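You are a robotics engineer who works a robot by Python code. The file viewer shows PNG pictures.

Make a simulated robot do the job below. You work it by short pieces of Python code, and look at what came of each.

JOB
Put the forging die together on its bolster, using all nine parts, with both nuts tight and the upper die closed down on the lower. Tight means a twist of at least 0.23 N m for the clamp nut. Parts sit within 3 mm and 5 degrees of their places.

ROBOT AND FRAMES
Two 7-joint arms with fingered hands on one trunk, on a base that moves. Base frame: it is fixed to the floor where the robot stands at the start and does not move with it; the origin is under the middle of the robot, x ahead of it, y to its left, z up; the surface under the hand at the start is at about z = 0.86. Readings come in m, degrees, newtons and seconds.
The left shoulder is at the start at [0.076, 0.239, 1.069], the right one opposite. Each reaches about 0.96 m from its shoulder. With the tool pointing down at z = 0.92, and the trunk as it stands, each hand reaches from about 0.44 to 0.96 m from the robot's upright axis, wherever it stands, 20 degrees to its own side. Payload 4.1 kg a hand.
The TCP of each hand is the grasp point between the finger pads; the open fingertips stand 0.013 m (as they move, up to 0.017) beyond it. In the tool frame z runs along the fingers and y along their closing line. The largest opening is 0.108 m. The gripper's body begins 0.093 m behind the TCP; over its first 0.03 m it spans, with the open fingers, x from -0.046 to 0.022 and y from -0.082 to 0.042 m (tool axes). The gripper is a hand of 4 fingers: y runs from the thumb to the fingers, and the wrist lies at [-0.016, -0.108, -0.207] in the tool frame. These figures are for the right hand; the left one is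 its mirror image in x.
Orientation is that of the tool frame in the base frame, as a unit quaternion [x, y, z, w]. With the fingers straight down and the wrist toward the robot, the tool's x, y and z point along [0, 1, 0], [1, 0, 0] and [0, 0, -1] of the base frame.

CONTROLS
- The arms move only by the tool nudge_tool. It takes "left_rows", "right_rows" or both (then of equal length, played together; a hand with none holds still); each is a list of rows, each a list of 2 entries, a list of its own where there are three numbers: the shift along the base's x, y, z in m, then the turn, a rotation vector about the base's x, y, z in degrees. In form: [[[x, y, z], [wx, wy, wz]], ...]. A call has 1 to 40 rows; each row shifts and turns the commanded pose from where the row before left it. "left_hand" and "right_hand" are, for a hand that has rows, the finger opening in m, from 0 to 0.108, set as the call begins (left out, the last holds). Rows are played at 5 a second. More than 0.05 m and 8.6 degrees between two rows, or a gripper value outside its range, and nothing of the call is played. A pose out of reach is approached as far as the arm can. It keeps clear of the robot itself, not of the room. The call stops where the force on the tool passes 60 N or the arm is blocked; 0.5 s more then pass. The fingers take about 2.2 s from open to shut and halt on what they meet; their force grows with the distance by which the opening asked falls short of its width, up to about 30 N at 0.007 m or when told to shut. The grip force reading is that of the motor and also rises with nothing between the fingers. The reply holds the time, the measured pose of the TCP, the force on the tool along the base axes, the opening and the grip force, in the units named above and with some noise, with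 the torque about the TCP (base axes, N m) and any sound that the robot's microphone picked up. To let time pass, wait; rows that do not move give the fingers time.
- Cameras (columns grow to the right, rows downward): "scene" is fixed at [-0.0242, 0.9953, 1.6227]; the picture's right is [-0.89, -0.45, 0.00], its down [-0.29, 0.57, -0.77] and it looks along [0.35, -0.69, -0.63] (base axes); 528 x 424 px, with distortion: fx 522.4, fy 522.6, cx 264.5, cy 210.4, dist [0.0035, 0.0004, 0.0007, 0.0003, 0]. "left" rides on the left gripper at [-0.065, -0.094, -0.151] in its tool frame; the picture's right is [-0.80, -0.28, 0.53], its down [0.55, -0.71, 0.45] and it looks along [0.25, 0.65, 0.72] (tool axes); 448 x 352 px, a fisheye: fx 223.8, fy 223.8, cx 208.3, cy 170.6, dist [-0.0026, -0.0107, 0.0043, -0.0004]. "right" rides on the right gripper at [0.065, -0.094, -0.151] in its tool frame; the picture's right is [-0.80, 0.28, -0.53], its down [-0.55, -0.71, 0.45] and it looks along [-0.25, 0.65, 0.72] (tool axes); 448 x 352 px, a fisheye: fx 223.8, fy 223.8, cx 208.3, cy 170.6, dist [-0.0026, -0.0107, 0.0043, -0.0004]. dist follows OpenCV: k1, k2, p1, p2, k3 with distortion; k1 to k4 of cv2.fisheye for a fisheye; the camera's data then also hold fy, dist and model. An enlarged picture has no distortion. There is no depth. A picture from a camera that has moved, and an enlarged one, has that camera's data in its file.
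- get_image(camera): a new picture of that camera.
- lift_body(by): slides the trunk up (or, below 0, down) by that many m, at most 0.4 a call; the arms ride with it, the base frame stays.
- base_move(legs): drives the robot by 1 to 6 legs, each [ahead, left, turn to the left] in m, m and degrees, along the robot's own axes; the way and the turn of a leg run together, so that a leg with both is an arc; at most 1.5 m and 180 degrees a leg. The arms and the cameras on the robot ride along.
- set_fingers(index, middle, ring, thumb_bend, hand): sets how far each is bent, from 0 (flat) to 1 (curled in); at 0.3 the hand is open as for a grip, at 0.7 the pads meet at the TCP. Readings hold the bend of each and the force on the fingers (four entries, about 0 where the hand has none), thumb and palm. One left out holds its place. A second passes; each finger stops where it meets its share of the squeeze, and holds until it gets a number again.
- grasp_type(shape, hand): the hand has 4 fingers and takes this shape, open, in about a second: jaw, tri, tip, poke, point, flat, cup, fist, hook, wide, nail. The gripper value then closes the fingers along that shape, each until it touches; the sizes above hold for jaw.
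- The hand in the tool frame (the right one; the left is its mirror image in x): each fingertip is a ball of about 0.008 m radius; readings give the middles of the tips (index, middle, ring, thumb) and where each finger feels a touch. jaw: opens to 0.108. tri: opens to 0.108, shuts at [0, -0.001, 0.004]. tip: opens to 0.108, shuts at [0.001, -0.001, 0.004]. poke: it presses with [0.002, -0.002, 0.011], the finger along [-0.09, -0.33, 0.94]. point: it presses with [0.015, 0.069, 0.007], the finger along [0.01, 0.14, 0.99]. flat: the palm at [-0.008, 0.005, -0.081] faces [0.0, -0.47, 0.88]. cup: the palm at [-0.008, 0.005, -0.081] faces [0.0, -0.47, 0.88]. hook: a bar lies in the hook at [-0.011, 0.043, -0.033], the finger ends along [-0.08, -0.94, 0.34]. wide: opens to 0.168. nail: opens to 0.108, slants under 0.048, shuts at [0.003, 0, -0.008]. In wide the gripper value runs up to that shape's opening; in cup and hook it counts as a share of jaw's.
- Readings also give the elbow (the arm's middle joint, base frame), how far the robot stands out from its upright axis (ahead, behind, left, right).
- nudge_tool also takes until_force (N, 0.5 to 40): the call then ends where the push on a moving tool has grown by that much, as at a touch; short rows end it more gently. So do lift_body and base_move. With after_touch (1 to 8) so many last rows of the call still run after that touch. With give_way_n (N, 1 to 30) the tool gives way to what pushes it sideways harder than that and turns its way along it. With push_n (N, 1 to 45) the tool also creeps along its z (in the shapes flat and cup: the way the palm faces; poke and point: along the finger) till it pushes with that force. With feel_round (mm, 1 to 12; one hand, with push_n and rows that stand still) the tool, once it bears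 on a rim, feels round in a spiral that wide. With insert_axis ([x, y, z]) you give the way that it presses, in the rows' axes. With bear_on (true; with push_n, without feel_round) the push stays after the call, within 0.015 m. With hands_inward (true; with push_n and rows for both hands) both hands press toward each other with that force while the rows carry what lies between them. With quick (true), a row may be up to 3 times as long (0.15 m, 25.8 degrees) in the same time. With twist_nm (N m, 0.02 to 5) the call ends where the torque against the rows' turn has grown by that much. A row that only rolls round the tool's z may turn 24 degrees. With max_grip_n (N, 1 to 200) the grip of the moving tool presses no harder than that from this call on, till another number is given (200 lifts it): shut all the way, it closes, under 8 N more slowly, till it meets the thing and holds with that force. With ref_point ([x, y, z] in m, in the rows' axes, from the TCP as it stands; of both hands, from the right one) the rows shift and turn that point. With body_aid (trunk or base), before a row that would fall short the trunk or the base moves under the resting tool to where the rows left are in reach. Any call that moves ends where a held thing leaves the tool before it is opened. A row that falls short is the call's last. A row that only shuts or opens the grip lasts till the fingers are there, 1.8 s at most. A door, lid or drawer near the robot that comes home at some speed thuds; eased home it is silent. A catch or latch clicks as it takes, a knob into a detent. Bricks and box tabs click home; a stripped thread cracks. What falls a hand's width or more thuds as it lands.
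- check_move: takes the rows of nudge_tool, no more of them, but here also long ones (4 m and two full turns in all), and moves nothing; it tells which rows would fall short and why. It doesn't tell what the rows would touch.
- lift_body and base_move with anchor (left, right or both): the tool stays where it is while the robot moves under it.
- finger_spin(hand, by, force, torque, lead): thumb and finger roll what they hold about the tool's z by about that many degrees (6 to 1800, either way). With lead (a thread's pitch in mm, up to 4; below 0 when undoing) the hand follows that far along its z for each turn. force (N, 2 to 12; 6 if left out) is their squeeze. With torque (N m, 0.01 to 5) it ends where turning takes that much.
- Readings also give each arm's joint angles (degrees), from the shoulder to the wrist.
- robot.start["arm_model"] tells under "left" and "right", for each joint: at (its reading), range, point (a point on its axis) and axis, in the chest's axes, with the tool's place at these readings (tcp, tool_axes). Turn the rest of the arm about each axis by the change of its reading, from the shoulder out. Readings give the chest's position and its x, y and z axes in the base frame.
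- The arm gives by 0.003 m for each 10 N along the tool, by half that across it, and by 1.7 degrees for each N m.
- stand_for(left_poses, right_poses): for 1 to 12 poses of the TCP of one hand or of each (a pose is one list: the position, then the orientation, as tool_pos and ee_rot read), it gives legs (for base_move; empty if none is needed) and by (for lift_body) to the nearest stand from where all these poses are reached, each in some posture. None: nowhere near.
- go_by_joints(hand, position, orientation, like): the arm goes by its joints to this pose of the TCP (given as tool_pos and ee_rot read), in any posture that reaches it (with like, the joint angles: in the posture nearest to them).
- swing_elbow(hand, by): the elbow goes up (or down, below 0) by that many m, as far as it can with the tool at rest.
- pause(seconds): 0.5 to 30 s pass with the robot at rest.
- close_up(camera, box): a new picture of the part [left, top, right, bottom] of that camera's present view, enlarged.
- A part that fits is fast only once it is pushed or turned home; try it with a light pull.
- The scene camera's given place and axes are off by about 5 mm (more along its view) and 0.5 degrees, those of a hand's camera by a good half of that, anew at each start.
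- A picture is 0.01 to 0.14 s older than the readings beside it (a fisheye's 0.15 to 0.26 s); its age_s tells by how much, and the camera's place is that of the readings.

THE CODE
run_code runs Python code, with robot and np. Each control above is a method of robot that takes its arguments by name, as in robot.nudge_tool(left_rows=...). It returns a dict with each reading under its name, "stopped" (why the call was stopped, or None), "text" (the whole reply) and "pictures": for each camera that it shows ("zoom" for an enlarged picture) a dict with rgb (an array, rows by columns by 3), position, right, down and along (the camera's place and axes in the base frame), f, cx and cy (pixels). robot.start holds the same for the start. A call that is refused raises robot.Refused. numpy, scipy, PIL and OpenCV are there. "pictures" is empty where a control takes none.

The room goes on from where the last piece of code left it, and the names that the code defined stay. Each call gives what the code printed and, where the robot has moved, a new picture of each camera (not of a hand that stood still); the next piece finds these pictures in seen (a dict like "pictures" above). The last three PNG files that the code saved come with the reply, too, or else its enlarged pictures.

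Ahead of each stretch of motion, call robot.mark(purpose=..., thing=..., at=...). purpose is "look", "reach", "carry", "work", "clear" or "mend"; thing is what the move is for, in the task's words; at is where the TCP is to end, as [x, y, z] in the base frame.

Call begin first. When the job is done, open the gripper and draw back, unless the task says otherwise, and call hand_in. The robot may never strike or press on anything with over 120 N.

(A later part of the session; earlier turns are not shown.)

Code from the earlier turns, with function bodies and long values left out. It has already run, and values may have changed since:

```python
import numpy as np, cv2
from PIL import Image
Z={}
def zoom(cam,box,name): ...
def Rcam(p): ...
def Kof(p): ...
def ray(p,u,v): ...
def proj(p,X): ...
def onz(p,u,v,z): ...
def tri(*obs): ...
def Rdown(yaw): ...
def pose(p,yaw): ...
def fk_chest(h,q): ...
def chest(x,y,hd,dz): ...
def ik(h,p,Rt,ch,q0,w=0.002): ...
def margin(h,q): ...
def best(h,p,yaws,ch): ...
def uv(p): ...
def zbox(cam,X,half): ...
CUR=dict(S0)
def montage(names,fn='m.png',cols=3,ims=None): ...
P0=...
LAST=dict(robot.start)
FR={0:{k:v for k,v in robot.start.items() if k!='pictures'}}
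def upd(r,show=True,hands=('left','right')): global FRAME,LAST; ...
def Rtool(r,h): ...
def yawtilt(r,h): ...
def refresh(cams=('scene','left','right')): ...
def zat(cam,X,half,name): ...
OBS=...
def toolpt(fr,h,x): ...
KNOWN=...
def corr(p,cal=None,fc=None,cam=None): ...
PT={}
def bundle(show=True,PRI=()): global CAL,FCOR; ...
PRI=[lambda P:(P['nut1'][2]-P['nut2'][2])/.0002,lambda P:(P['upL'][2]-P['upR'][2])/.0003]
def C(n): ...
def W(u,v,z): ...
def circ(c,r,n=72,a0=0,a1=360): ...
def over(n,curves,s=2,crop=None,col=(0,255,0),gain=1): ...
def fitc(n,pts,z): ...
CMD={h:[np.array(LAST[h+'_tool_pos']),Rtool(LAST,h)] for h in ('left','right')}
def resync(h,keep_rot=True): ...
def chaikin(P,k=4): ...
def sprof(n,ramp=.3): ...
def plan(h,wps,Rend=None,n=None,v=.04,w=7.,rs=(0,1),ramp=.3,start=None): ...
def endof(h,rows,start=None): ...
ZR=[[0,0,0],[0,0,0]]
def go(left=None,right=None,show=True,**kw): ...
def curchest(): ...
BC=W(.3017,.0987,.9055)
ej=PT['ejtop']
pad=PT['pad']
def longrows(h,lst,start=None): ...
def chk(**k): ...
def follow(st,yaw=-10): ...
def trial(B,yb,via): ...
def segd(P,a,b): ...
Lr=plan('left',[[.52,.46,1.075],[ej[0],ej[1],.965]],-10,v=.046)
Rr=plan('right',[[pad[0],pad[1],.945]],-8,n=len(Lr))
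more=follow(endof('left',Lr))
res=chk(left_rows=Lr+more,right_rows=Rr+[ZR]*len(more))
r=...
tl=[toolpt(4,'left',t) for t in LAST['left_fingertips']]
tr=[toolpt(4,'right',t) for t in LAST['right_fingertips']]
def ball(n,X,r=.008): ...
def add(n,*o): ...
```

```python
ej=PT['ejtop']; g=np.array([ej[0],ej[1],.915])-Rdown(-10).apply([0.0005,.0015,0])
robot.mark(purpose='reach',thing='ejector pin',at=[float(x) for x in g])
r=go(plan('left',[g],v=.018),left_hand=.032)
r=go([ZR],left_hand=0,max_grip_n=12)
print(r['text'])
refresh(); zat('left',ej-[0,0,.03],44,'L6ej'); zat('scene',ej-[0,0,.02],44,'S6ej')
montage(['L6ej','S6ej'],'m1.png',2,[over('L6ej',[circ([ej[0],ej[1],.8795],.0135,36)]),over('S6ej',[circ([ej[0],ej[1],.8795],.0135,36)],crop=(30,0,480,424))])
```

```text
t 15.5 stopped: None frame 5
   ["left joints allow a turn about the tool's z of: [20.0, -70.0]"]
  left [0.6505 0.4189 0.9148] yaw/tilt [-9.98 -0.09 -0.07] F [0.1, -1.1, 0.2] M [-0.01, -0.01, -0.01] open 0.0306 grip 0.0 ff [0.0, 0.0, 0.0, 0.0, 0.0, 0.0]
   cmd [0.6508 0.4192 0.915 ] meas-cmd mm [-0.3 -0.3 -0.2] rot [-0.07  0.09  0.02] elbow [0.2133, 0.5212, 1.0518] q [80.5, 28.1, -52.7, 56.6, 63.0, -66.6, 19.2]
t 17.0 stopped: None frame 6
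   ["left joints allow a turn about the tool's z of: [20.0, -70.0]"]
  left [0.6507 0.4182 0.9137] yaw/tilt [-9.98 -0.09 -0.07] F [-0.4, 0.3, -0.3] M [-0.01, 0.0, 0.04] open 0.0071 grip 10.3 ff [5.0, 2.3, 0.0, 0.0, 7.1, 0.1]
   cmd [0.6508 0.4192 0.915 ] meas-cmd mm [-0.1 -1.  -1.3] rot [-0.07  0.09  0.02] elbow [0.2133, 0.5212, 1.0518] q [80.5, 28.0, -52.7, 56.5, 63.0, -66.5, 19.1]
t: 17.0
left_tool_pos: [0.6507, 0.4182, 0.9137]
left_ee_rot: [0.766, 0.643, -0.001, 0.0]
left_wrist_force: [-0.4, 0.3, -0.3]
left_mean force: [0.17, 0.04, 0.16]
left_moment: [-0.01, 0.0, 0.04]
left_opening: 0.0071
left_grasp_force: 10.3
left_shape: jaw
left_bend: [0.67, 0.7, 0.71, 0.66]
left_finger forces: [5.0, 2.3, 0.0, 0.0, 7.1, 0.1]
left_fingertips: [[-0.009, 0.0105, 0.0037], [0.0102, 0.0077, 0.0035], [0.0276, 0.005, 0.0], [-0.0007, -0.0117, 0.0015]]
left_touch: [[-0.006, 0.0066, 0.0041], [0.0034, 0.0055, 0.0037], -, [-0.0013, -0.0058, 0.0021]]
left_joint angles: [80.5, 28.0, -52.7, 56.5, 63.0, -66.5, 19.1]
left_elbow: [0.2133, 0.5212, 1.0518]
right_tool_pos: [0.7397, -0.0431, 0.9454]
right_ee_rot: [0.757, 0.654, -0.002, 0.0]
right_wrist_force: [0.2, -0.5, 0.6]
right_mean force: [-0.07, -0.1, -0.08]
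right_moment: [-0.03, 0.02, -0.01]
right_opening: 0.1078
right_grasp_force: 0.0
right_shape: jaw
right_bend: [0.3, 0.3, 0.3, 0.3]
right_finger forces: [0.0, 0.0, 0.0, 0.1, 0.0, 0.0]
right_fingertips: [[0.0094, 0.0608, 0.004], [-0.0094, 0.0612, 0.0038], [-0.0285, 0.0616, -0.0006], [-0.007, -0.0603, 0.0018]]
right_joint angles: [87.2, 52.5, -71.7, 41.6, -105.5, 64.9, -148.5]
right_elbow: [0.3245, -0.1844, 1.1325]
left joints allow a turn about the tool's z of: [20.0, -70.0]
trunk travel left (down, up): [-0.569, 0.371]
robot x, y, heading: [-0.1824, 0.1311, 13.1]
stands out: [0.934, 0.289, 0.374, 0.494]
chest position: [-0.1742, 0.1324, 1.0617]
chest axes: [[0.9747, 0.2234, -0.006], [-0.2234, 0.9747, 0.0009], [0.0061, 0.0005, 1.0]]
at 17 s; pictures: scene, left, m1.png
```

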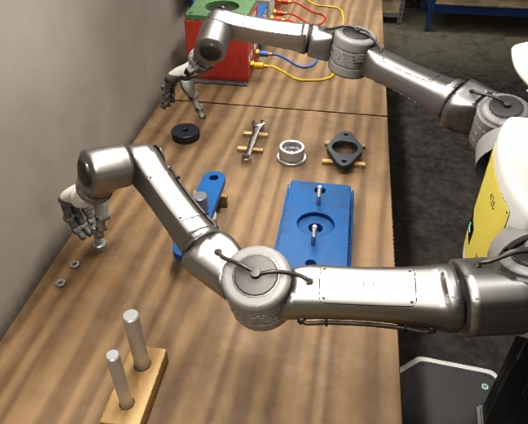

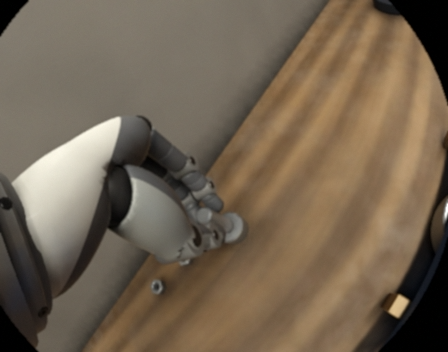

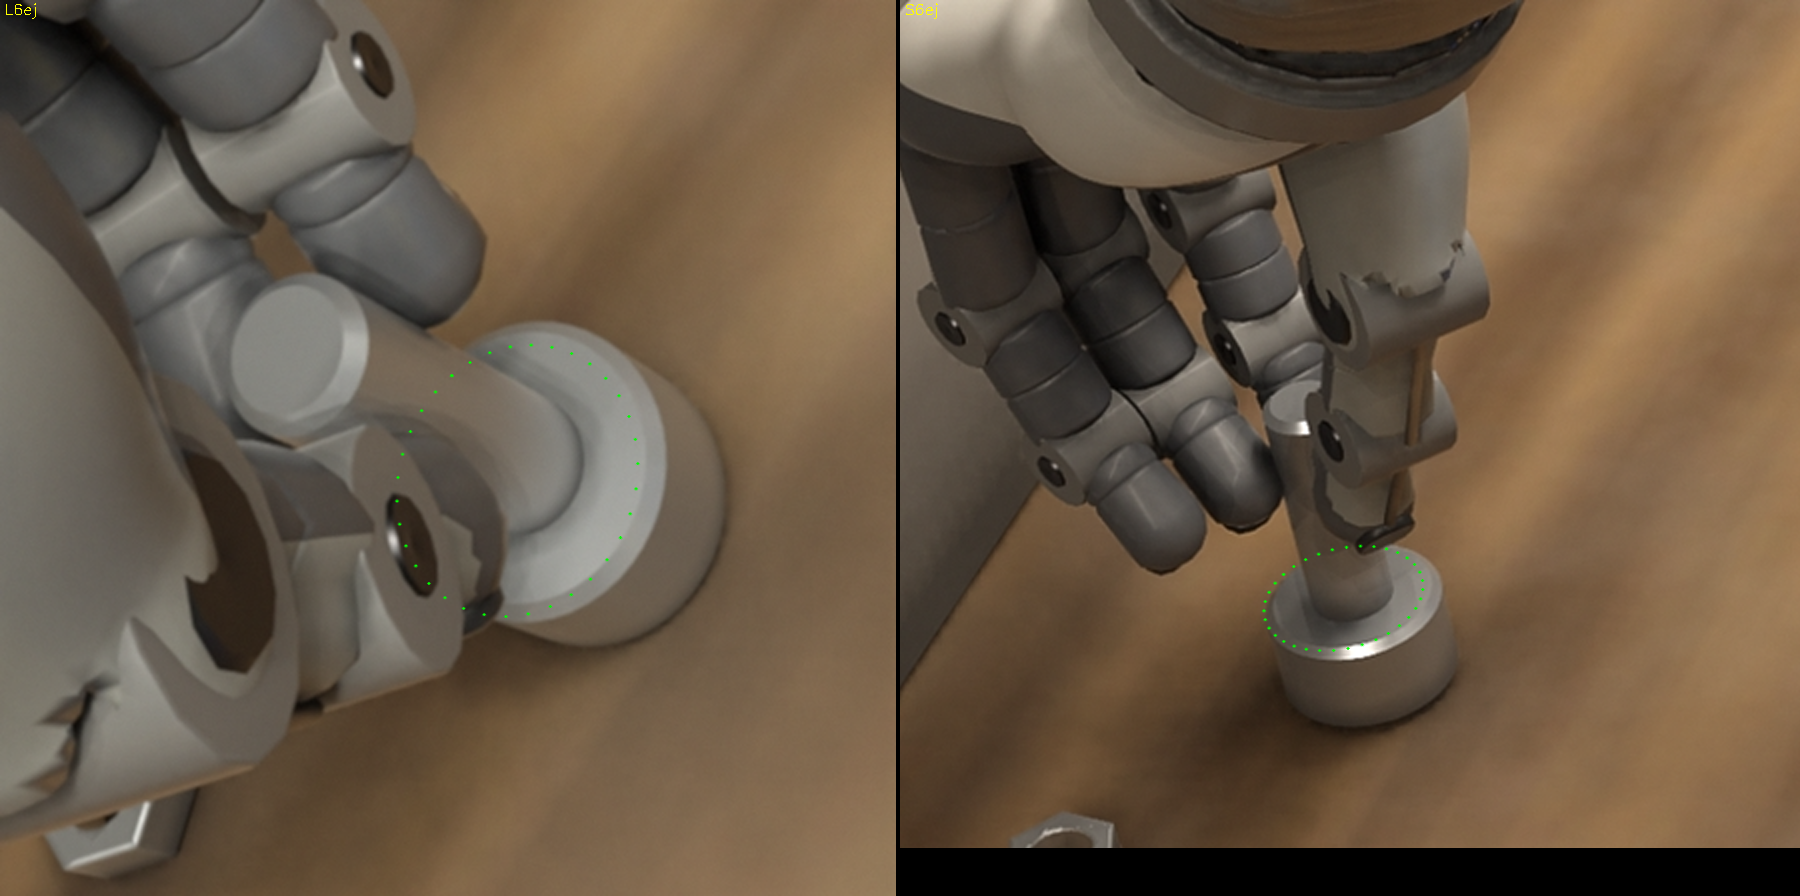

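```python
def circ3(P):
    P=np.array(P)[:,:2]; A=np.c_[2*P,np.ones(len(P))]; s=np.linalg.lstsq(A,(P**2).sum(1),rcond=None)[0]; return s[:2],np.sqrt(s[2]+s[0]**2+s[1]**2)
print(LAST['left_touch']); tc,tr_=circ3([t for t in LAST['left_touch'] if isinstance(t,(list,tuple))]); print(tc,tr_)
add('ejtop2',('L6ej',143,178)); Xk=(CMD['left'][0]+np.array(FR[5]['left_tool_pos'])+np.array(FR[6]['left_tool_pos']))/3+CMD['left'][1].apply([tc[0],tc[1],0])
PT['ejtop2']=np.array([Xk[0],Xk[1],PT['ejtop'][2]])
PRI+= [lambda P,Xk=Xk:(P['ejtop2'][:2]-Xk[:2])/.0007, lambda P:(P['ejtop2'][2]-P['ejtop'][2])/.0002]
print('seen before',onz(C('L6ej'),143,178,PT['ejtop'][2]),'felt',Xk)
bundle(PRI=PRI)
c_,r_,e_=fitc('L6ej',[(250,170),(285,169),(312,195),(323,235),(312,280),(285,304),(255,311)],PT['ejtop'][2]-.046); print('head top',c_,r_,e_)
Lr=plan('left',[[CMD['left'][0][0],CMD['left'][0][1],1.05],[.40,.30,1.06],[BC[0],BC[1],1.06],[BC[0],BC[1],.985]],-50,v=.042,rs=(.1,.9))
print(len(Lr),chk(left_rows=Lr)); P=np.cumsum([a for a,b in Lr],0)+CMD['left'][0]; print(np.array([uv(p) for p in P]))
```

```text
[[-0.006, 0.0066, 0.0041], [0.0034, 0.0055, 0.0037], None, [-0.0013, -0.0058, 0.0021]]
[-0.0019  0.0011] 0.006894506524940358
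seen before [0.6488 0.4181 0.9253] felt [0.6514 0.4167 0.9145]
cost 32.91472533480992
scene [ 1.5 -7.1  7.3] [-0.21 -0.22 -0.02] sd [1.5 1.9 1.8] [0.08 0.07 0.12]
left [ 0.6 -3.2  5. ] [ 0.2  -0.21 -0.07] sd [0.8 0.7 1.1] [0.1  0.1  0.08]
right [-6.6 -2.2  0.1] [-0.16 -0.21  0.15] sd [1.  0.9 1.1] [0.12 0.11 0.11]
('left', 0) [ 0.   0.4 -0. ] [-0.16 -0.   -0.05]
('left', 1) [0.  0.  0.3] [0.14 0.01 0.02]
('left', 2) [-0.1 -0.6 -0.7] [ 0.03 -0.07  0.02]
('left', 4) [-0.   0.1  0.2] [-0.01  0.03  0.01]
('left', 6) [ 0.1 -0.   0.1] [0.   0.02 0.01]
('right', 0) [-0.  -0.2  0. ] [ 0.07 -0.01  0.01]
('right', 1) [-0.2  0.2  0.2] [ 0.    0.02 -0.04]
('right', 2) [ 0.   0.1 -0.3] [-0.07 -0.02  0.02]
('right', 4) [ 0.1 -0.1  0.1] [ 0.02  0.02 -0.  ]
ejtop [0.6541 0.4181 0.9238] uv [0.7499 0.2007] sd [0.8 0.7 1. ]
nut1 [0.6631 0.4819 0.8685] uv [0.7778 0.2588] sd [1.  0.7 1.1]
nut2 [0.6524 0.5335 0.8685] uv [0.7832 0.3112] sd [1.  0.7 1.1]
pad [ 0.7395 -0.044   0.8848] uv [ 0.6916 -0.2655] sd [1.  1.2 1.2]
upL [0.4587 0.375  0.9135] uv [0.5506 0.2188] sd [0.8 0.7 1. ]
upR [0.5304 0.1483 0.9137] uv [ 0.5504 -0.019 ] sd [0.8 0.8 1. ]
shank [0.4949 0.2611 0.9495] uv [0.5507 0.0992] sd [0.9 1.  1.3]
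pilB [0.3793 0.6263 1.0179] uv [0.5509 0.4823] sd [0.9 0.7 1.1]
pilS [0.3584 0.6927 1.0178] uv [0.5511 0.5519] sd [1.  0.7 1.2]
wr [ 0.5274 -0.0053  0.8825] uv [ 0.5011 -0.1646] sd [0.8 1.  1.2]
bolt [0.2752 0.3626 0.8789] uv [0.3719 0.2624] sd [0.8 0.9 1.8]
h1 [0.2221 0.299  0.9047] uv [0.3021 0.2179] sd [0.8 1.1 1.8]
ejtop2 [0.651  0.4168 0.9238] uv [0.7466 0.2005] sd [0.7 0.6 1. ]
[('known', 'S1pad', array([-0.1, -8.5])), ('known', 'S1pad', array([ 3.4, -0.7])), ('known', 'S4ej', array([0.4, 3.6])), ('known', 'S4ej', array([0.3, 3.1])), ('known', 'S4ej', array([1. , 3.4]))]
head top [0.6544 0.4179 0.8778] 0.014451743563019646 0.00045134026217289423
19 ['every row is in reach']
[[0.7471 0.2028 0.9207]
 [0.7471 0.2028 0.9372]
 [0.7468 0.2028 0.9634]
 [0.7426 0.2022 0.9968]
 [0.7217 0.1993 1.0286]
 [0.6847 0.1942 1.0451]
 [0.6446 0.1887 1.0525]
 [0.6039 0.1831 1.0552]
 [0.5632 0.1769 1.0566]
 [0.5227 0.1696 1.0578]
 [0.4825 0.1608 1.0588]
 [0.4426 0.1505 1.0596]
 [0.4034 0.138  1.06  ]
 [0.365  0.1233 1.0593]
 [0.3292 0.1094 1.053 ]
 [0.3053 0.1001 1.0329]
 [0.3017 0.0987 1.0072]
 [0.3017 0.0987 0.9907]
 [0.3017 0.0987 0.985 ]]
at 17 s; pictures: scene
```

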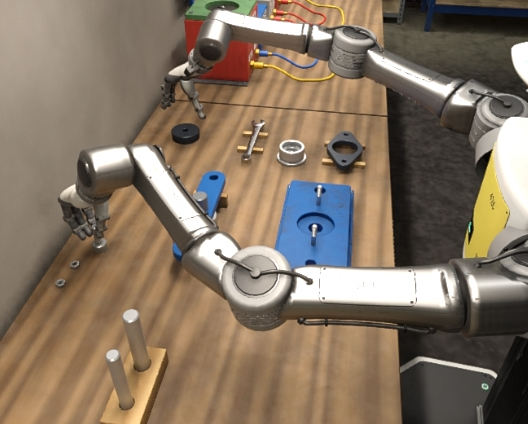

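```python
zb=PT['h1'][2]
h2=onz(C('S4bol'),276,45.7,zb); BC=(h2+PT['h1'])/2; print(uv(h2),uv(BC),uv(onz(C('S4bol'),248.6,272.3,zb-.012)))
off=Rdown(-50).apply([tc[0],tc[1],0]); T=BC-off
p=CMD['left'][0]
Lr=plan('left',[[p[0],p[1],1.03],[.42,.30,1.035],[T[0],T[1],1.045],[T[0],T[1],.963]],-50,v=.04,rs=(.1,.85))
res=chk(left_rows=Lr); print(len(Lr),res)
if res==['every row is in reach']:
    robot.mark(purpose='carry',thing='ejector pin',at=[float(T[0]),float(T[1]),.93])
    r=go(Lr); print(r['left_touch'],r['left_fingertips'])
    refresh(); zat('left',BC,60,'L7bol'); zat('scene',BC+[0,0,.02],44,'S7bol')
    montage(['L','S'],'m1.png',2,[over('L7bol',[circ(BC,.0402),circ(BC-[0,0,.012],.0158)]),over('S7bol',[circ(BC,.0402)],crop=(40,0,488,424))])
```

```text
[ 0.3017 -0.0208  0.9047] [0.3019 0.0985 0.9047] [0.3016 0.0986 0.8927]
20 ['every row is in reach']
t 20.3 stopped: stopped in row 15 (left hand): the held thing left the tool; the commanded pose is now the measured one frame 7
   ["left joints allow a turn about the tool's z of: [190.0, -180.0]", 'heard: thud', 'stopped in row 15 (left hand): the held thing left the tool; the commanded pose is now the measured one']
  left [0.3652 0.261  1.038 ] yaw/tilt [-42.87   0.54   0.48] F [-0.2, -0.6, -0.6] M [-0.03, 0.02, 0.0] open 0.0 grip 4.5 ff [0.0, 0.0, 0.0, 0.1, 0.0, 0.1]
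   cmd [0.2587 0.1873 0.963 ] meas-cmd mm [106.5  73.7  75. ] rot [ 0.45 -0.57  7.13] elbow [0.1592, 0.6135, 1.0761] q [77.9, 43.5, -40.9, 121.7, 80.0, -85.8, 34.6]
Traceback (most recent call last):
  File "code26", line 10, in <module>
    r=go(Lr); print(r['left_touch'],r['left_fingertips'])
                    ~^^^^^^^^^^^^^^
KeyError: 'left_touch'
at 20 s; pictures: scene, left
```

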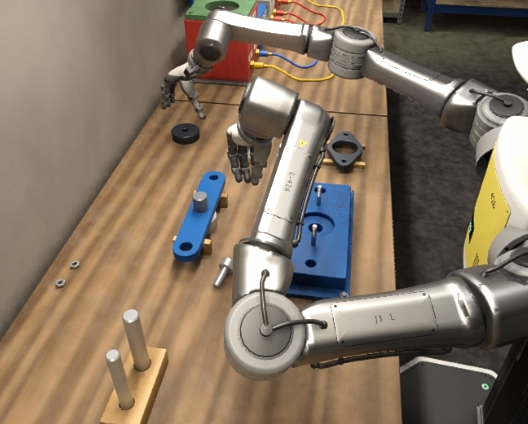

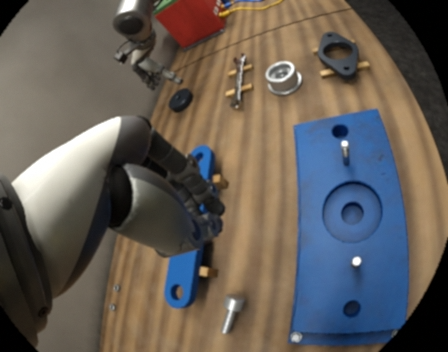

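```python
CMD['left']=[np.array(LAST['left_tool_pos']),Rtool(LAST,'left')]
print(LAST['text'])
refresh()
E=onz(corr(CUR['scene'],cam='scene'),223,272,.875); print(E,uv(E))
zat('left',E,32,'L7ej'); zat('scene',E,44,'S7ej'); zat('scene',PT['shank'],60,'S7up')
zat('left',BC,36,'L7bol'); zat('left',W(.302,.19,.92),40,'L7h1'); zat('left',W(.302,.0,.92),30,'L7h2'); zat('left',P0['die'],24,'L7die'); zat('left',P0['ring'],34,'L7ring'); zat('left',PT['upL'],26,'L7upL'); zat('left',PT['wr'],24,'L7wr');zat('left',PT['pad'],24,'L7pad'); zat('left',PT['bolt'],24,'L7bolt')
montage(['L7bol','L7h1','L7h2','L7die','L7ring','L7upL','L7wr','L7pad','L7bolt'],'m1.png',3)
montage(['L7ej','S7ej'],'m2.png',2,[over('L7ej',[]),over('S7ej',[],crop=(40,0,488,424))])
Image.fromarray(over('S7up',[circ(PT['upL'],.0145),circ(PT['upR'],.012),circ(PT['shank'],.015)])).save('m3.png')
```

```text
t: 20.3
left_tool_pos: [0.3652, 0.261, 1.038]
left_ee_rot: [0.917, 0.4, 0.006, -0.002]
left_wrist_force: [-0.2, -0.6, -0.6]
left_moment: [-0.03, 0.02, 0.0]
left_opening: 0.0
left_grasp_force: 4.5
left_shape: jaw
left_bend: [0.7, 0.71, 0.71, 0.7]
left_finger forces: [0.0, 0.0, 0.0, 0.1, 0.0, 0.1]
left_fingertips: [[-0.0091, 0.0052, 0.0054], [0.0093, 0.0042, 0.0045], [0.0271, 0.0035, 0.0003], [-0.0008, -0.0069, 0.0027]]
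left_joint angles: [77.9, 43.5, -40.9, 121.7, 80.0, -85.8, 34.6]
left_elbow: [0.1592, 0.6135, 1.0761]
right_tool_pos: [0.7396, -0.0433, 0.945]
right_ee_rot: [0.757, 0.654, -0.002, -0.001]
right_wrist_force: [-0.3, 0.3, -0.1]
right_moment: [-0.02, -0.04, 0.03]
right_opening: 0.1078
right_grasp_force: 0.0
right_shape: jaw
right_bend: [0.3, 0.3, 0.3, 0.3]
right_finger forces: [0.0, 0.0, 0.0, 0.0, 0.1, 0.0]
right_fingertips: [[0.0094, 0.0608, 0.004], [-0.0094, 0.0612, 0.0038], [-0.0285, 0.0616, -0.0006], [-0.007, -0.0603, 0.0018]]
right_joint angles: [86.7, 52.2, -70.8, 41.4, -106.2, 65.0, -148.7]
right_elbow: [0.3253, -0.1858, 1.1349]
left joints allow a turn about the tool's z of: [190.0, -180.0]
trunk travel left (down, up): [-0.571, 0.369]
robot x, y, heading: [-0.1824, 0.1311, 13.1]
stands out: [0.935, 0.289, 0.471, 0.493]
chest position: [-0.1741, 0.1332, 1.0632]
chest axes: [[0.9747, 0.2235, -0.0061], [-0.2235, 0.9747, 0.0002], [0.006, 0.0011, 1.0]]
heard: thud
stopped in row 15 (left hand): the held thing left the tool; the commanded pose is now the measured one
[0.3775 0.3719 0.875 ] [0.4722 0.2403 0.875 ]
at 20 s; pictures: m1.png, m2.png, m3.png
```

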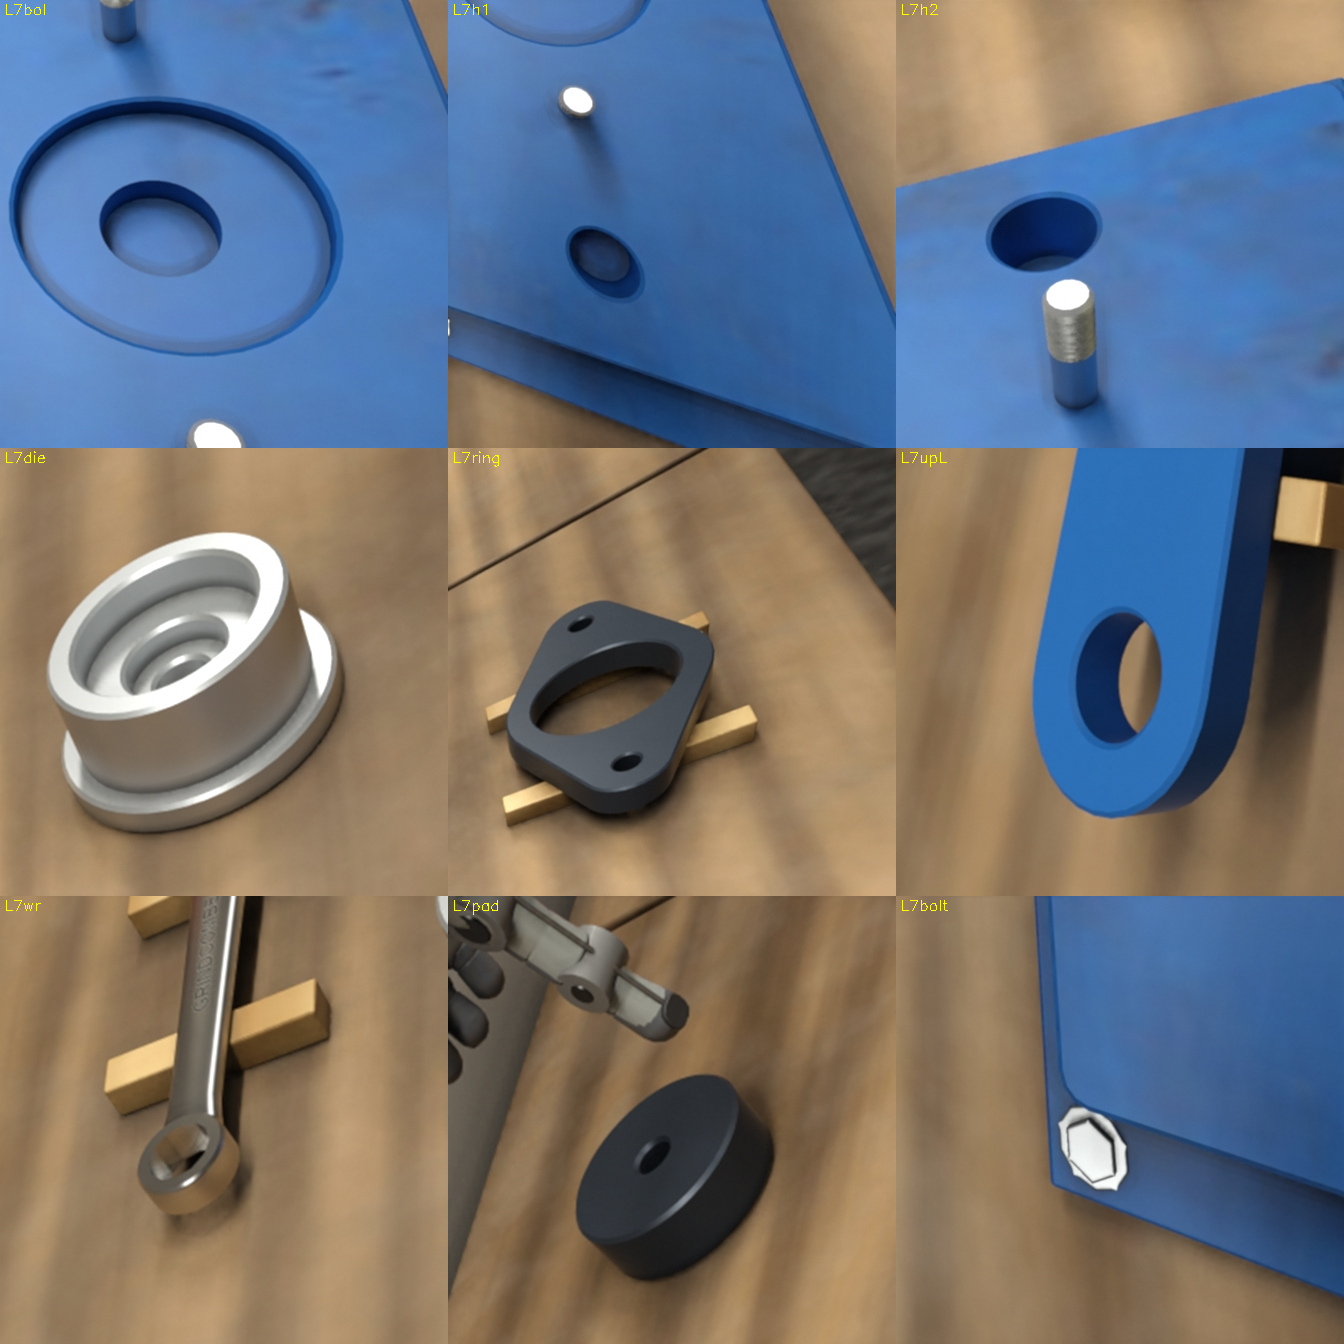

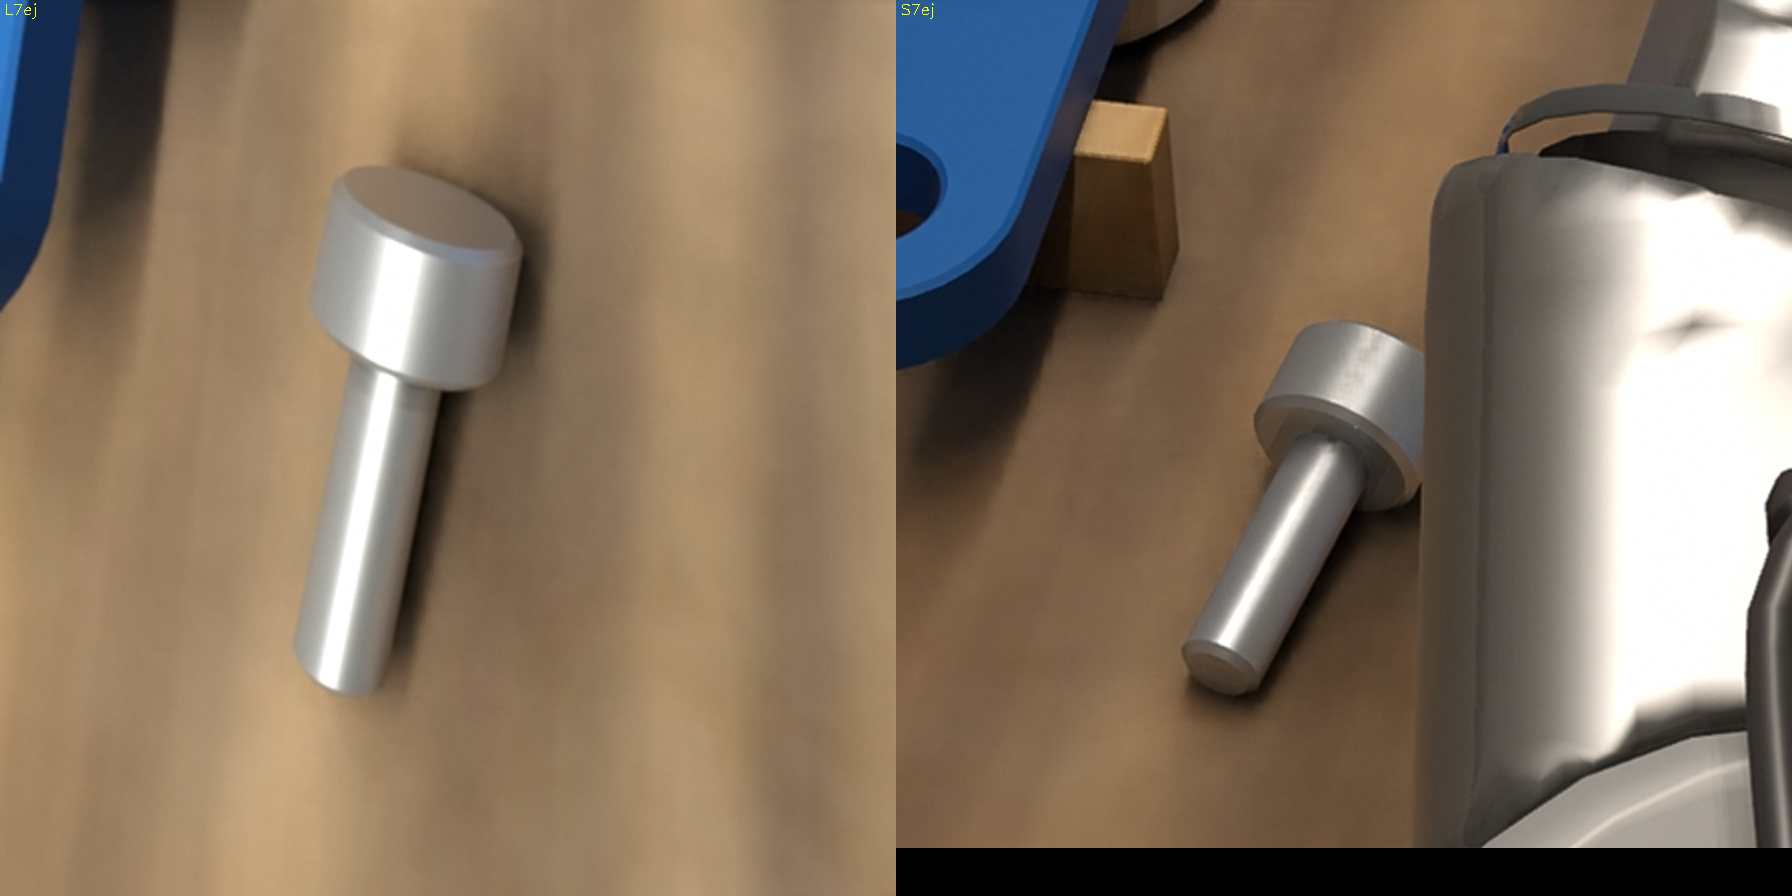

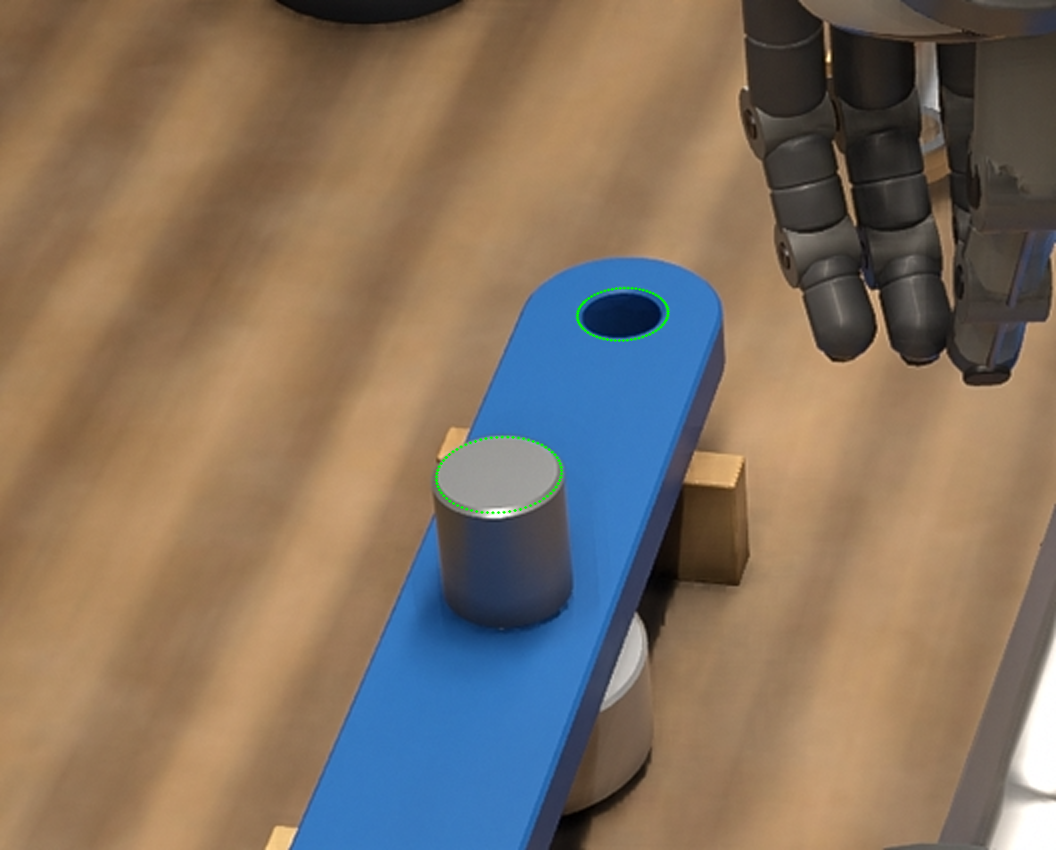

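```python
add('upL',('L7upL',223,229)); add('wr',('L7wr',181,252)); add('pad',('L7pad',206,258)); add('h1',('L7h1',157,262)); 
add('h2',('L7h2',148,232),('S4bol',276,45.7)); add('st1',('L7h2',172,295),('S4bol',273.5,23.5)); add('st2',('L7h1',129.5,100),('S4bol',243,260))
add('ch',('L7bol',161,228),('S4bol',248.6,272.3))
add('die',('L7die',168,176),('S1die',262,179)); add('rh1',('L7ring',132,175),('a',342,58)); add('rh2',('L7ring',179,314),('a',338,139))
PRI+=[lambda P:(P['h1'][2]-P['h2'][2])/.0002,lambda P:(P['st1'][2]-P['st2'][2])/.0002,lambda P:(P['rh1'][2]-P['rh2'][2])/.0003,
      lambda P:((P['h1']+P['h2']-P['st1']-P['st2'])[:2]/2)/.0002,lambda P:(((P['h1']+P['h2'])/2-P['ch'])[:2])/.0002]
bundle(PRI=PRI)
def circ3d(c,a,r,n=60):
    a=np.array(a)/np.linalg.norm(a); e1=np.cross(a,[.3,.2,1.] if abs(a[2])<.9 else [1.,0,0]); e1/=np.linalg.norm(e1); e2=np.cross(a,e1); t=np.linspace(0,2*np.pi,n)
    return np.array(c)+r*(np.outer(np.cos(t),e1)+np.outer(np.sin(t),e2))
# end-face centres
print(tri((C('L7ej'),170,331),(C('S7ej'),40+(1219-896)/2,668/2)))
print(onz(C('L7ej'),213,104,.8605+.0155))
```

```text
cost 95.98389968719053
scene [-0.2 -6.  13.3] [-0.25 -0.2  -0.21] sd [1.3 1.7 1.6] [0.07 0.06 0.1 ]
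left [ 2.4 -5.   5.1] [ 0.12  0.   -0.26] sd [0.8 0.8 1. ] [0.09 0.08 0.08]
right [-5.9 -1.4  1.7] [-0.28 -0.21  0.03] sd [1.  0.9 1.2] [0.12 0.11 0.1 ]
('left', 0) [ 0.1  0.4 -0.5] [-0.13 -0.01 -0.08]
('left', 1) [0.1 0.1 0.2] [0.18 0.04 0.01]
('left', 2) [ 0.2 -0.3 -1.1] [ 0.03 -0.07 -0.  ]
('left', 4) [0.1 0.4 0.2] [-0.05  0.06 -0.05]
('left', 6) [-0.1  0.3  0. ] [-0.03 -0.01 -0.02]
('left', 7) [-3.2 -0.6  1. ] [0.02 0.   0.48]
('right', 0) [-0.1 -0.3 -0. ] [ 0.07 -0.02  0.01]
('right', 1) [-0.2 -0.   0.3] [ 0.03  0.05 -0.02]
('right', 2) [ 0.   0.1 -0.4] [-0.08 -0.03  0.02]
('right', 4) [0.3 0.1 0. ] [-0.02  0.04 -0.02]
ejtop [0.6555 0.417  0.9238] uv [0.7509 0.1993] sd [0.8 0.8 1. ]
nut1 [0.6643 0.481  0.8694] uv [0.7787 0.2576] sd [0.9 0.8 1.1]
nut2 [0.6538 0.5324 0.8694] uv [0.7842 0.3098] sd [0.9 0.8 1.1]
pad [ 0.7407 -0.0444  0.8839] uv [ 0.6926 -0.2663] sd [1.  1.2 1.2]
upL [0.4604 0.3741 0.9123] uv [0.552  0.2174] sd [0.8 0.8 1. ]
upR [0.5318 0.1476 0.9126] uv [ 0.5516 -0.0201] sd [0.8 0.9 1. ]
shank [0.4965 0.2601 0.9484] uv [0.5519 0.0978] sd [0.9 1.  1.3]
pilB [0.3811 0.6252 1.018 ] uv [0.5523 0.4807] sd [0.9 0.8 1.1]
pilS [0.3602 0.6915 1.0182] uv [0.5525 0.5502] sd [0.9 0.8 1.2]
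wr [ 0.5289 -0.0056  0.8821] uv [ 0.5024 -0.1652] sd [0.8 1.  1.1]
bolt [0.277  0.3621 0.8778] uv [0.3735 0.2614] sd [0.8 0.9 1.8]
h1 [0.2244 0.2988 0.9042] uv [0.3042 0.217 ] sd [0.8 0.9 1.4]
ejtop2 [0.6517 0.4154 0.9238] uv [0.7468 0.1989] sd [0.6 0.8 1. ]
h2 [0.2968 0.0723 0.9041] uv [ 0.3048 -0.0208] sd [0.8 1.3 1.4]
st1 [0.2809 0.123  0.9527] uv [0.3049 0.0323] sd [0.8 1.1 1.3]
st2 [0.2409 0.2482 0.9527] uv [0.3046 0.1638] sd [0.8 0.9 1.3]
ch [0.2605 0.1856 0.8912] uv [0.3044 0.0981] sd [0.8 1.  1.4]
die [ 0.4285 -0.0668  0.9071] uv [ 0.3882 -0.1932] sd [3.9 7.4 6.1]
rh1 [ 0.3386 -0.2276  0.8816] uv [ 0.2539 -0.3194] sd [2.  7.4 4.5]
rh2 [ 0.2972 -0.0983  0.8816] uv [ 0.2535 -0.1836] sd [1.4 5.7 4.5]
[('upL', 'L7upL', array([-4. , -0.7])), ('die', 'S1die', array([2.9, 2.7])), ('known', 'S1pad', array([  3.5, -11.4])), ('known', 'S1pad', array([ 4.4, -2.3])), ('known', 'S4ej', array([0.2, 6.2])), ('known', 'S4ej', array([-1. ,  4.7])), ('known', 'S4ej', array([-0.3,  6.1])), ('known', 'S4ej', array([1.5, 6.1])), ('known', 'S4pad', array([ 1.6, -3.3])), ('known', 'S4pad', array([ 1.5, -3.7]))]
(array([0.3779, 0.4049, 0.8669]), [0.0004, 0.0004])
[0.3834 0.3432 0.876 ]
at 20 s; pictures: none, as the robot has not moved
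```

```python
robot.mark(purpose='mend',thing='ejector pin',at=[.379,.39,.875])
r=upd(robot.grasp_type(shape='tip',hand='left')); print(r['left_fingertips'],r['left_bend'],r['left_joint angles'])
refresh(); print(CUR['left']['position'],Z['L7ej']['position'],CUR['left']['along'],Z['L7ej']['along'],CUR['left']['right'],Z['L7ej']['right'])
zat('scene',np.array(r['left_tool_pos'])+[0,0,.04],60,'S8hand')
```

```text
t 21.2 stopped: None frame 8
  left [0.3649 0.2607 1.039 ] yaw/tilt [-42.87   0.64   0.53] F [0.3, 0.6, -0.3] M [-0.03, 0.02, 0.02] open 0.103 grip 0.1 ff [0.1, 0.1, 0.1, 0.0, 0.1, 0.1]
  right [ 0.7394 -0.0443  0.946 ] yaw/tilt [-8.35 -0.17 -0.15] F [0.3, 0.0, 0.2] M [0.01, 0.01, -0.01] open 0.1078 grip 0.1 ff [0.0, 0.0, 0.1, 0.1, 0.0, 0.0]
[[-0.0018, 0.0566, 0.0055], [0.0098, -0.0046, -0.0511], [0.0268, -0.0082, -0.0576], [0.0075, -0.0586, 0.0031]] [0.32, 0.92, 0.94, 0.31] [77.8, 43.5, -40.9, 121.7, 79.9, -85.8, 34.7]
[0.2492 0.2734 1.1868] [0.251  0.2757 1.1879] [ 0.6513 -0.2544 -0.7149] [ 0.6512 -0.2535 -0.7153] [-0.746  -0.3872 -0.5418] [-0.7457 -0.3883 -0.5414]
at 21 s; pictures: scene, left, 151_zoom.png
```

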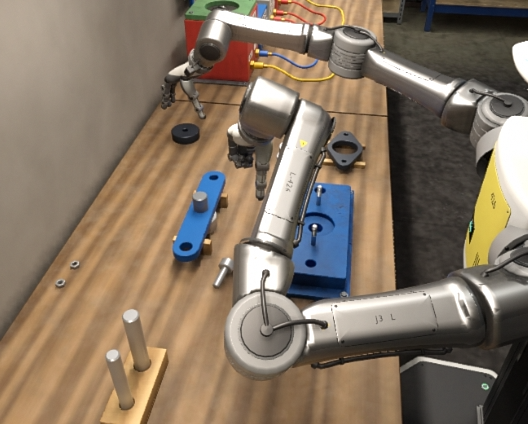

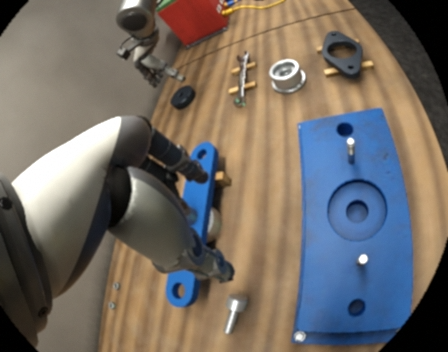

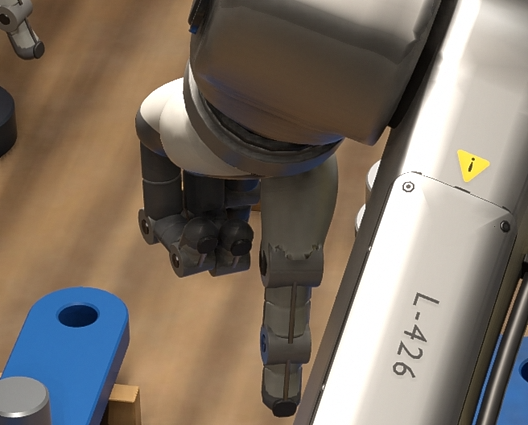

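```python
zat('left',E,32,'L8ej'); zat('left',BC,36,'L8bol'); zat('left',W(.302,.19,.92),40,'L8h1'); zat('left',W(.302,.0,.92),30,'L8h2'); zat('left',P0['die'],24,'L8die'); zat('left',P0['ring'],34,'L8ring'); zat('left',PT['upL'],26,'L8upL'); zat('left',PT['wr'],24,'L8wr');zat('left',PT['pad'],24,'L8pad'); zat('left',PT['bolt'],24,'L8bolt')
def transfer(a,u,v,b,hw=45):
    A=cv2.cvtColor(Z[a]['rgb'],cv2.COLOR_RGB2GRAY).astype(np.float32); B=cv2.cvtColor(Z[b]['rgb'],cv2.COLOR_RGB2GRAY).astype(np.float32)
    s=Z[b]['f']/Z[a]['f']; M=np.array([[s,0,hw-s*u],[0,s,hw-s*v]]); T=cv2.warpAffine(A,M,(2*hw+1,2*hw+1),borderMode=cv2.BORDER_REPLICATE)
    m=cv2.matchTemplate(B,T,cv2.TM_CCOEFF_NORMED); _,mx,_,(x,y)=cv2.minMaxLoc(m)
    def sub(a,b,c): return .5*(a-c)/(a-2*b+c)
    return x+hw+sub(*m[y,x-1:x+2]),y+hw+sub(*m[y-1:y+2,x]),mx
for n in OBS:
    for i,o in enumerate(OBS[n]):
        if o[0].startswith('L7'):
            b='L8'+o[0][2:]; u,v,mx=transfer(o[0],o[1],o[2],b,hw=100 if n=='die' else 60 if n in('ch','upL','h2') else 40); OBS[n][i]=(b,float(u),float(v)); print(n,o,round(u,1),round(v,1),round(mx,3))
bundle(PRI=PRI)
print(transfer('L7ej',170,331,'L8ej'),transfer('L7ej',213,104,'L8ej',60))
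```

```text
pad ('L7pad', 206, 258) 231.0 225.1 0.987
upL ('L7upL', 223, 229) 247.6 214.6 0.988
wr ('L7wr', 181, 252) 223.7 228.6 0.974
h1 ('L7h1', 157, 262) 182.2 257.8 0.976
h2 ('L7h2', 148, 232) 198.0 212.3 0.944
st1 ('L7h2', 172, 295) 228.0 274.5 0.988
st2 ('L7h1', 129.5, 100) 159.1 91.5 0.977
ch ('L7bol', 161, 228) 190.7 213.9 0.984
die ('L7die', 168, 176) 213.2 144.4 0.972
rh1 ('L7ring', 132, 175) 163.8 161.1 0.995
rh2 ('L7ring', 179, 314) 212.7 303.8 0.995
cost 59.78051256068876
scene [ 4.1 -7.   6.4] [-0.18 -0.11 -0.14] sd [1.4 1.7 1.3] [0.07 0.06 0.09]
left [ 0.1 -2.7  3. ] [ 0.25 -0.05 -0.1 ] sd [0.7 0.7 1. ] [0.09 0.08 0.07]
right [-6.5 -2.  -1.3] [-0.25 -0.16  0.14] sd [1.  0.9 1.1] [0.11 0.11 0.1 ]
('left', 0) [ 0.1  0.2 -0.3] [-0.1  -0.   -0.03]
('left', 1) [-0.1  0.1  0.3] [0.19 0.02 0.06]
('left', 2) [-0.1 -0.8 -1. ] [ 0.05 -0.07  0.05]
('left', 4) [ 0.1 -0.1 -0. ] [0.01 0.03 0.01]
('left', 6) [ 0.3 -0.3  0.1] [0.02 0.03 0.03]
('left', 8) [0.2 0.7 0.6] [-0.12  0.08 -0.14]
('right', 0) [-0.  -0.3 -0. ] [ 0.08 -0.    0.01]
('right', 1) [-0.4  0.3  0.3] [-0.01  0.01 -0.04]
('right', 2) [ 0.1  0.1 -0.4] [-0.06 -0.02  0.02]
('right', 4) [ 0.2 -0.   0.1] [ 0.01  0.04 -0.01]
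ejtop [0.6532 0.419  0.9248] uv [0.7493 0.2019] sd [0.8 0.7 1. ]
nut1 [0.662  0.483  0.8698] uv [0.7771 0.2602] sd [0.9 0.7 1.1]
nut2 [0.6513 0.5346 0.8698] uv [0.7825 0.3126] sd [0.9 0.7 1.1]
pad [ 0.7393 -0.0435  0.8851] uv [ 0.6915 -0.265 ] sd [1.  1.1 1.1]
upL [0.4578 0.3755 0.9135] uv [0.55   0.2195] sd [0.8 0.6 1. ]
upR [0.5297 0.1487 0.9138] uv [ 0.5499 -0.0184] sd [0.7 0.8 1. ]
shank [0.4942 0.2614 0.9496] uv [0.5501 0.0998] sd [0.9 1.  1.3]
pilB [0.3779 0.6271 1.0191] uv [0.5498 0.4835] sd [0.9 0.6 1.1]
pilS [0.3569 0.6935 1.0191] uv [0.5499 0.5531] sd [0.9 0.6 1.1]
wr [ 0.5268 -0.0052  0.8827] uv [ 0.5006 -0.1642] sd [0.7 1.  1.1]
bolt [0.274  0.3632 0.8794] uv [0.371  0.2633] sd [0.8 0.8 1.8]
h1 [0.221  0.299  0.9044] uv [0.3011 0.2182] sd [0.7 0.7 1.3]
ejtop2 [0.6504 0.4177 0.9248] uv [0.7463 0.2014] sd [0.8 0.7 1. ]
h2 [0.2932 0.0717 0.9044] uv [ 0.3012 -0.0203] sd [0.7 1.1 1.3]
st1 [0.2774 0.1228 0.9535] uv [0.3015 0.0331] sd [0.7 1.  1.3]
st2 [0.2372 0.248  0.9535] uv [0.3011 0.1647] sd [0.7 0.8 1.3]
ch [0.2571 0.1854 0.8918] uv [0.3011 0.0989] sd [0.7 0.8 1.4]
die [ 0.4207 -0.0566  0.9152] uv [ 0.3839 -0.1811] sd [4.8 9.2 7.5]
rh1 [ 0.3357 -0.2248  0.8823] uv [ 0.252  -0.3158] sd [1.8 7.4 4.6]
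rh2 [ 0.2943 -0.0966  0.8823] uv [ 0.2513 -0.181 ] sd [1.2 5.7 4.5]
[('die', 'S1die', array([5. , 2.7])), ('known', 'S1pad', array([-3.5, -9.6])), ('known', 'S4ej', array([0.3, 4. ])), ('known', 'S4ej', array([0.3, 3.6])), ('known', 'S4ej', array([0.6, 3.5])), ('known', 'S4pad', array([ 0.8, -2.7])), ('known', 'S4pad', array([-0.6, -3.1]))]
(np.float32(194.19533), np.float32(325.79507), 0.9860875010490417) (np.float32(235.1315), np.float32(100.59028), 0.9874315857887268)
at 21 s; pictures: 160_zoom.png, 161_zoom.png, 162_zoom.png
```

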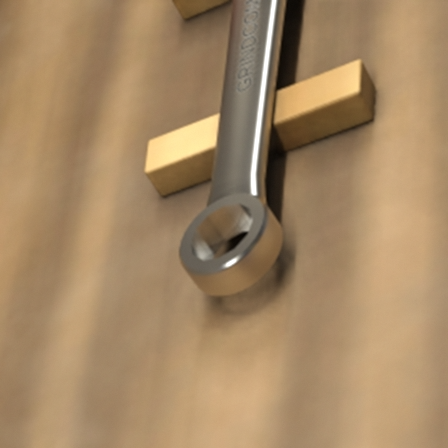

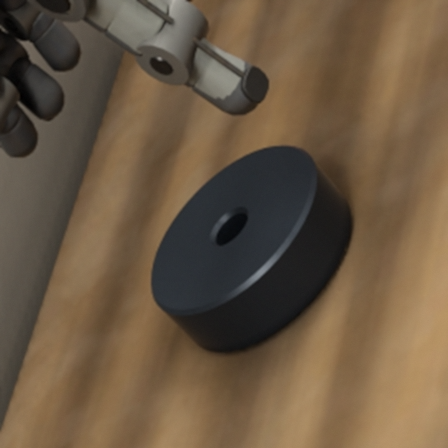

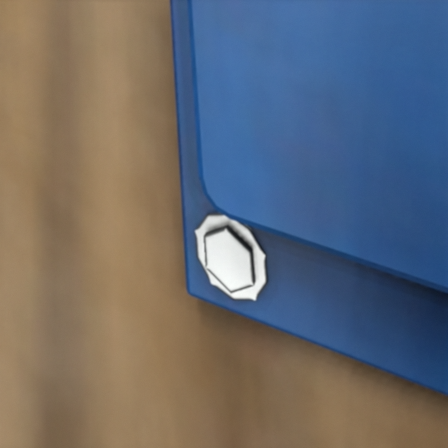

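```python
del OBS['die']
ZT=.8615
Es,err=tri((C('L8ej'),194.2,325.8),(C('S7ej'),40+(1219-896)/2,668/2)); print(Es,err)
o,d=ray(C('L8ej'),235.1,100.6)
for zz in (.0150,.0165,.018):
    Eh=onz(C('L8ej'),235.1,100.6,ZT+zz); print(Eh,np.linalg.norm(Eh-Es))
Eh=onz(C('L8ej'),235.1,100.6,ZT+.0172); a=(Eh-Es)/np.linalg.norm(Eh-Es); print(a,np.degrees(np.arctan2(a[1],a[0])),np.degrees(np.arcsin(a[2])),uv(Es),uv(Eh))
cur=[circ3d(Es,a,.0055,20),circ3d(Es+.0012*a,a,.0067,20),circ3d(Eh,a,.0136,40),circ3d(Eh-.0012*a,a,.0148,40),circ3d(Eh-.017*a,a,.0148,40)]
montage(['L','S'],'m1.png',2,[over('L8ej',cur),over('S7ej',cur,crop=(40,0,488,424))])
```

```text
[0.3737 0.4069 0.8684] [0.0, 0.0]
[0.3801 0.3466 0.8765] 0.06117652736870909
[0.3795 0.3462 0.878 ] 0.06169070787529087
[0.3789 0.3458 0.8795] 0.062245169653592045
[ 0.0887 -0.9822  0.1657] -84.84127520913813 9.53714196011864 [0.4793 0.2748 0.8684] [0.4661 0.2152 0.8787]
at 21 s; pictures: m1.png
```

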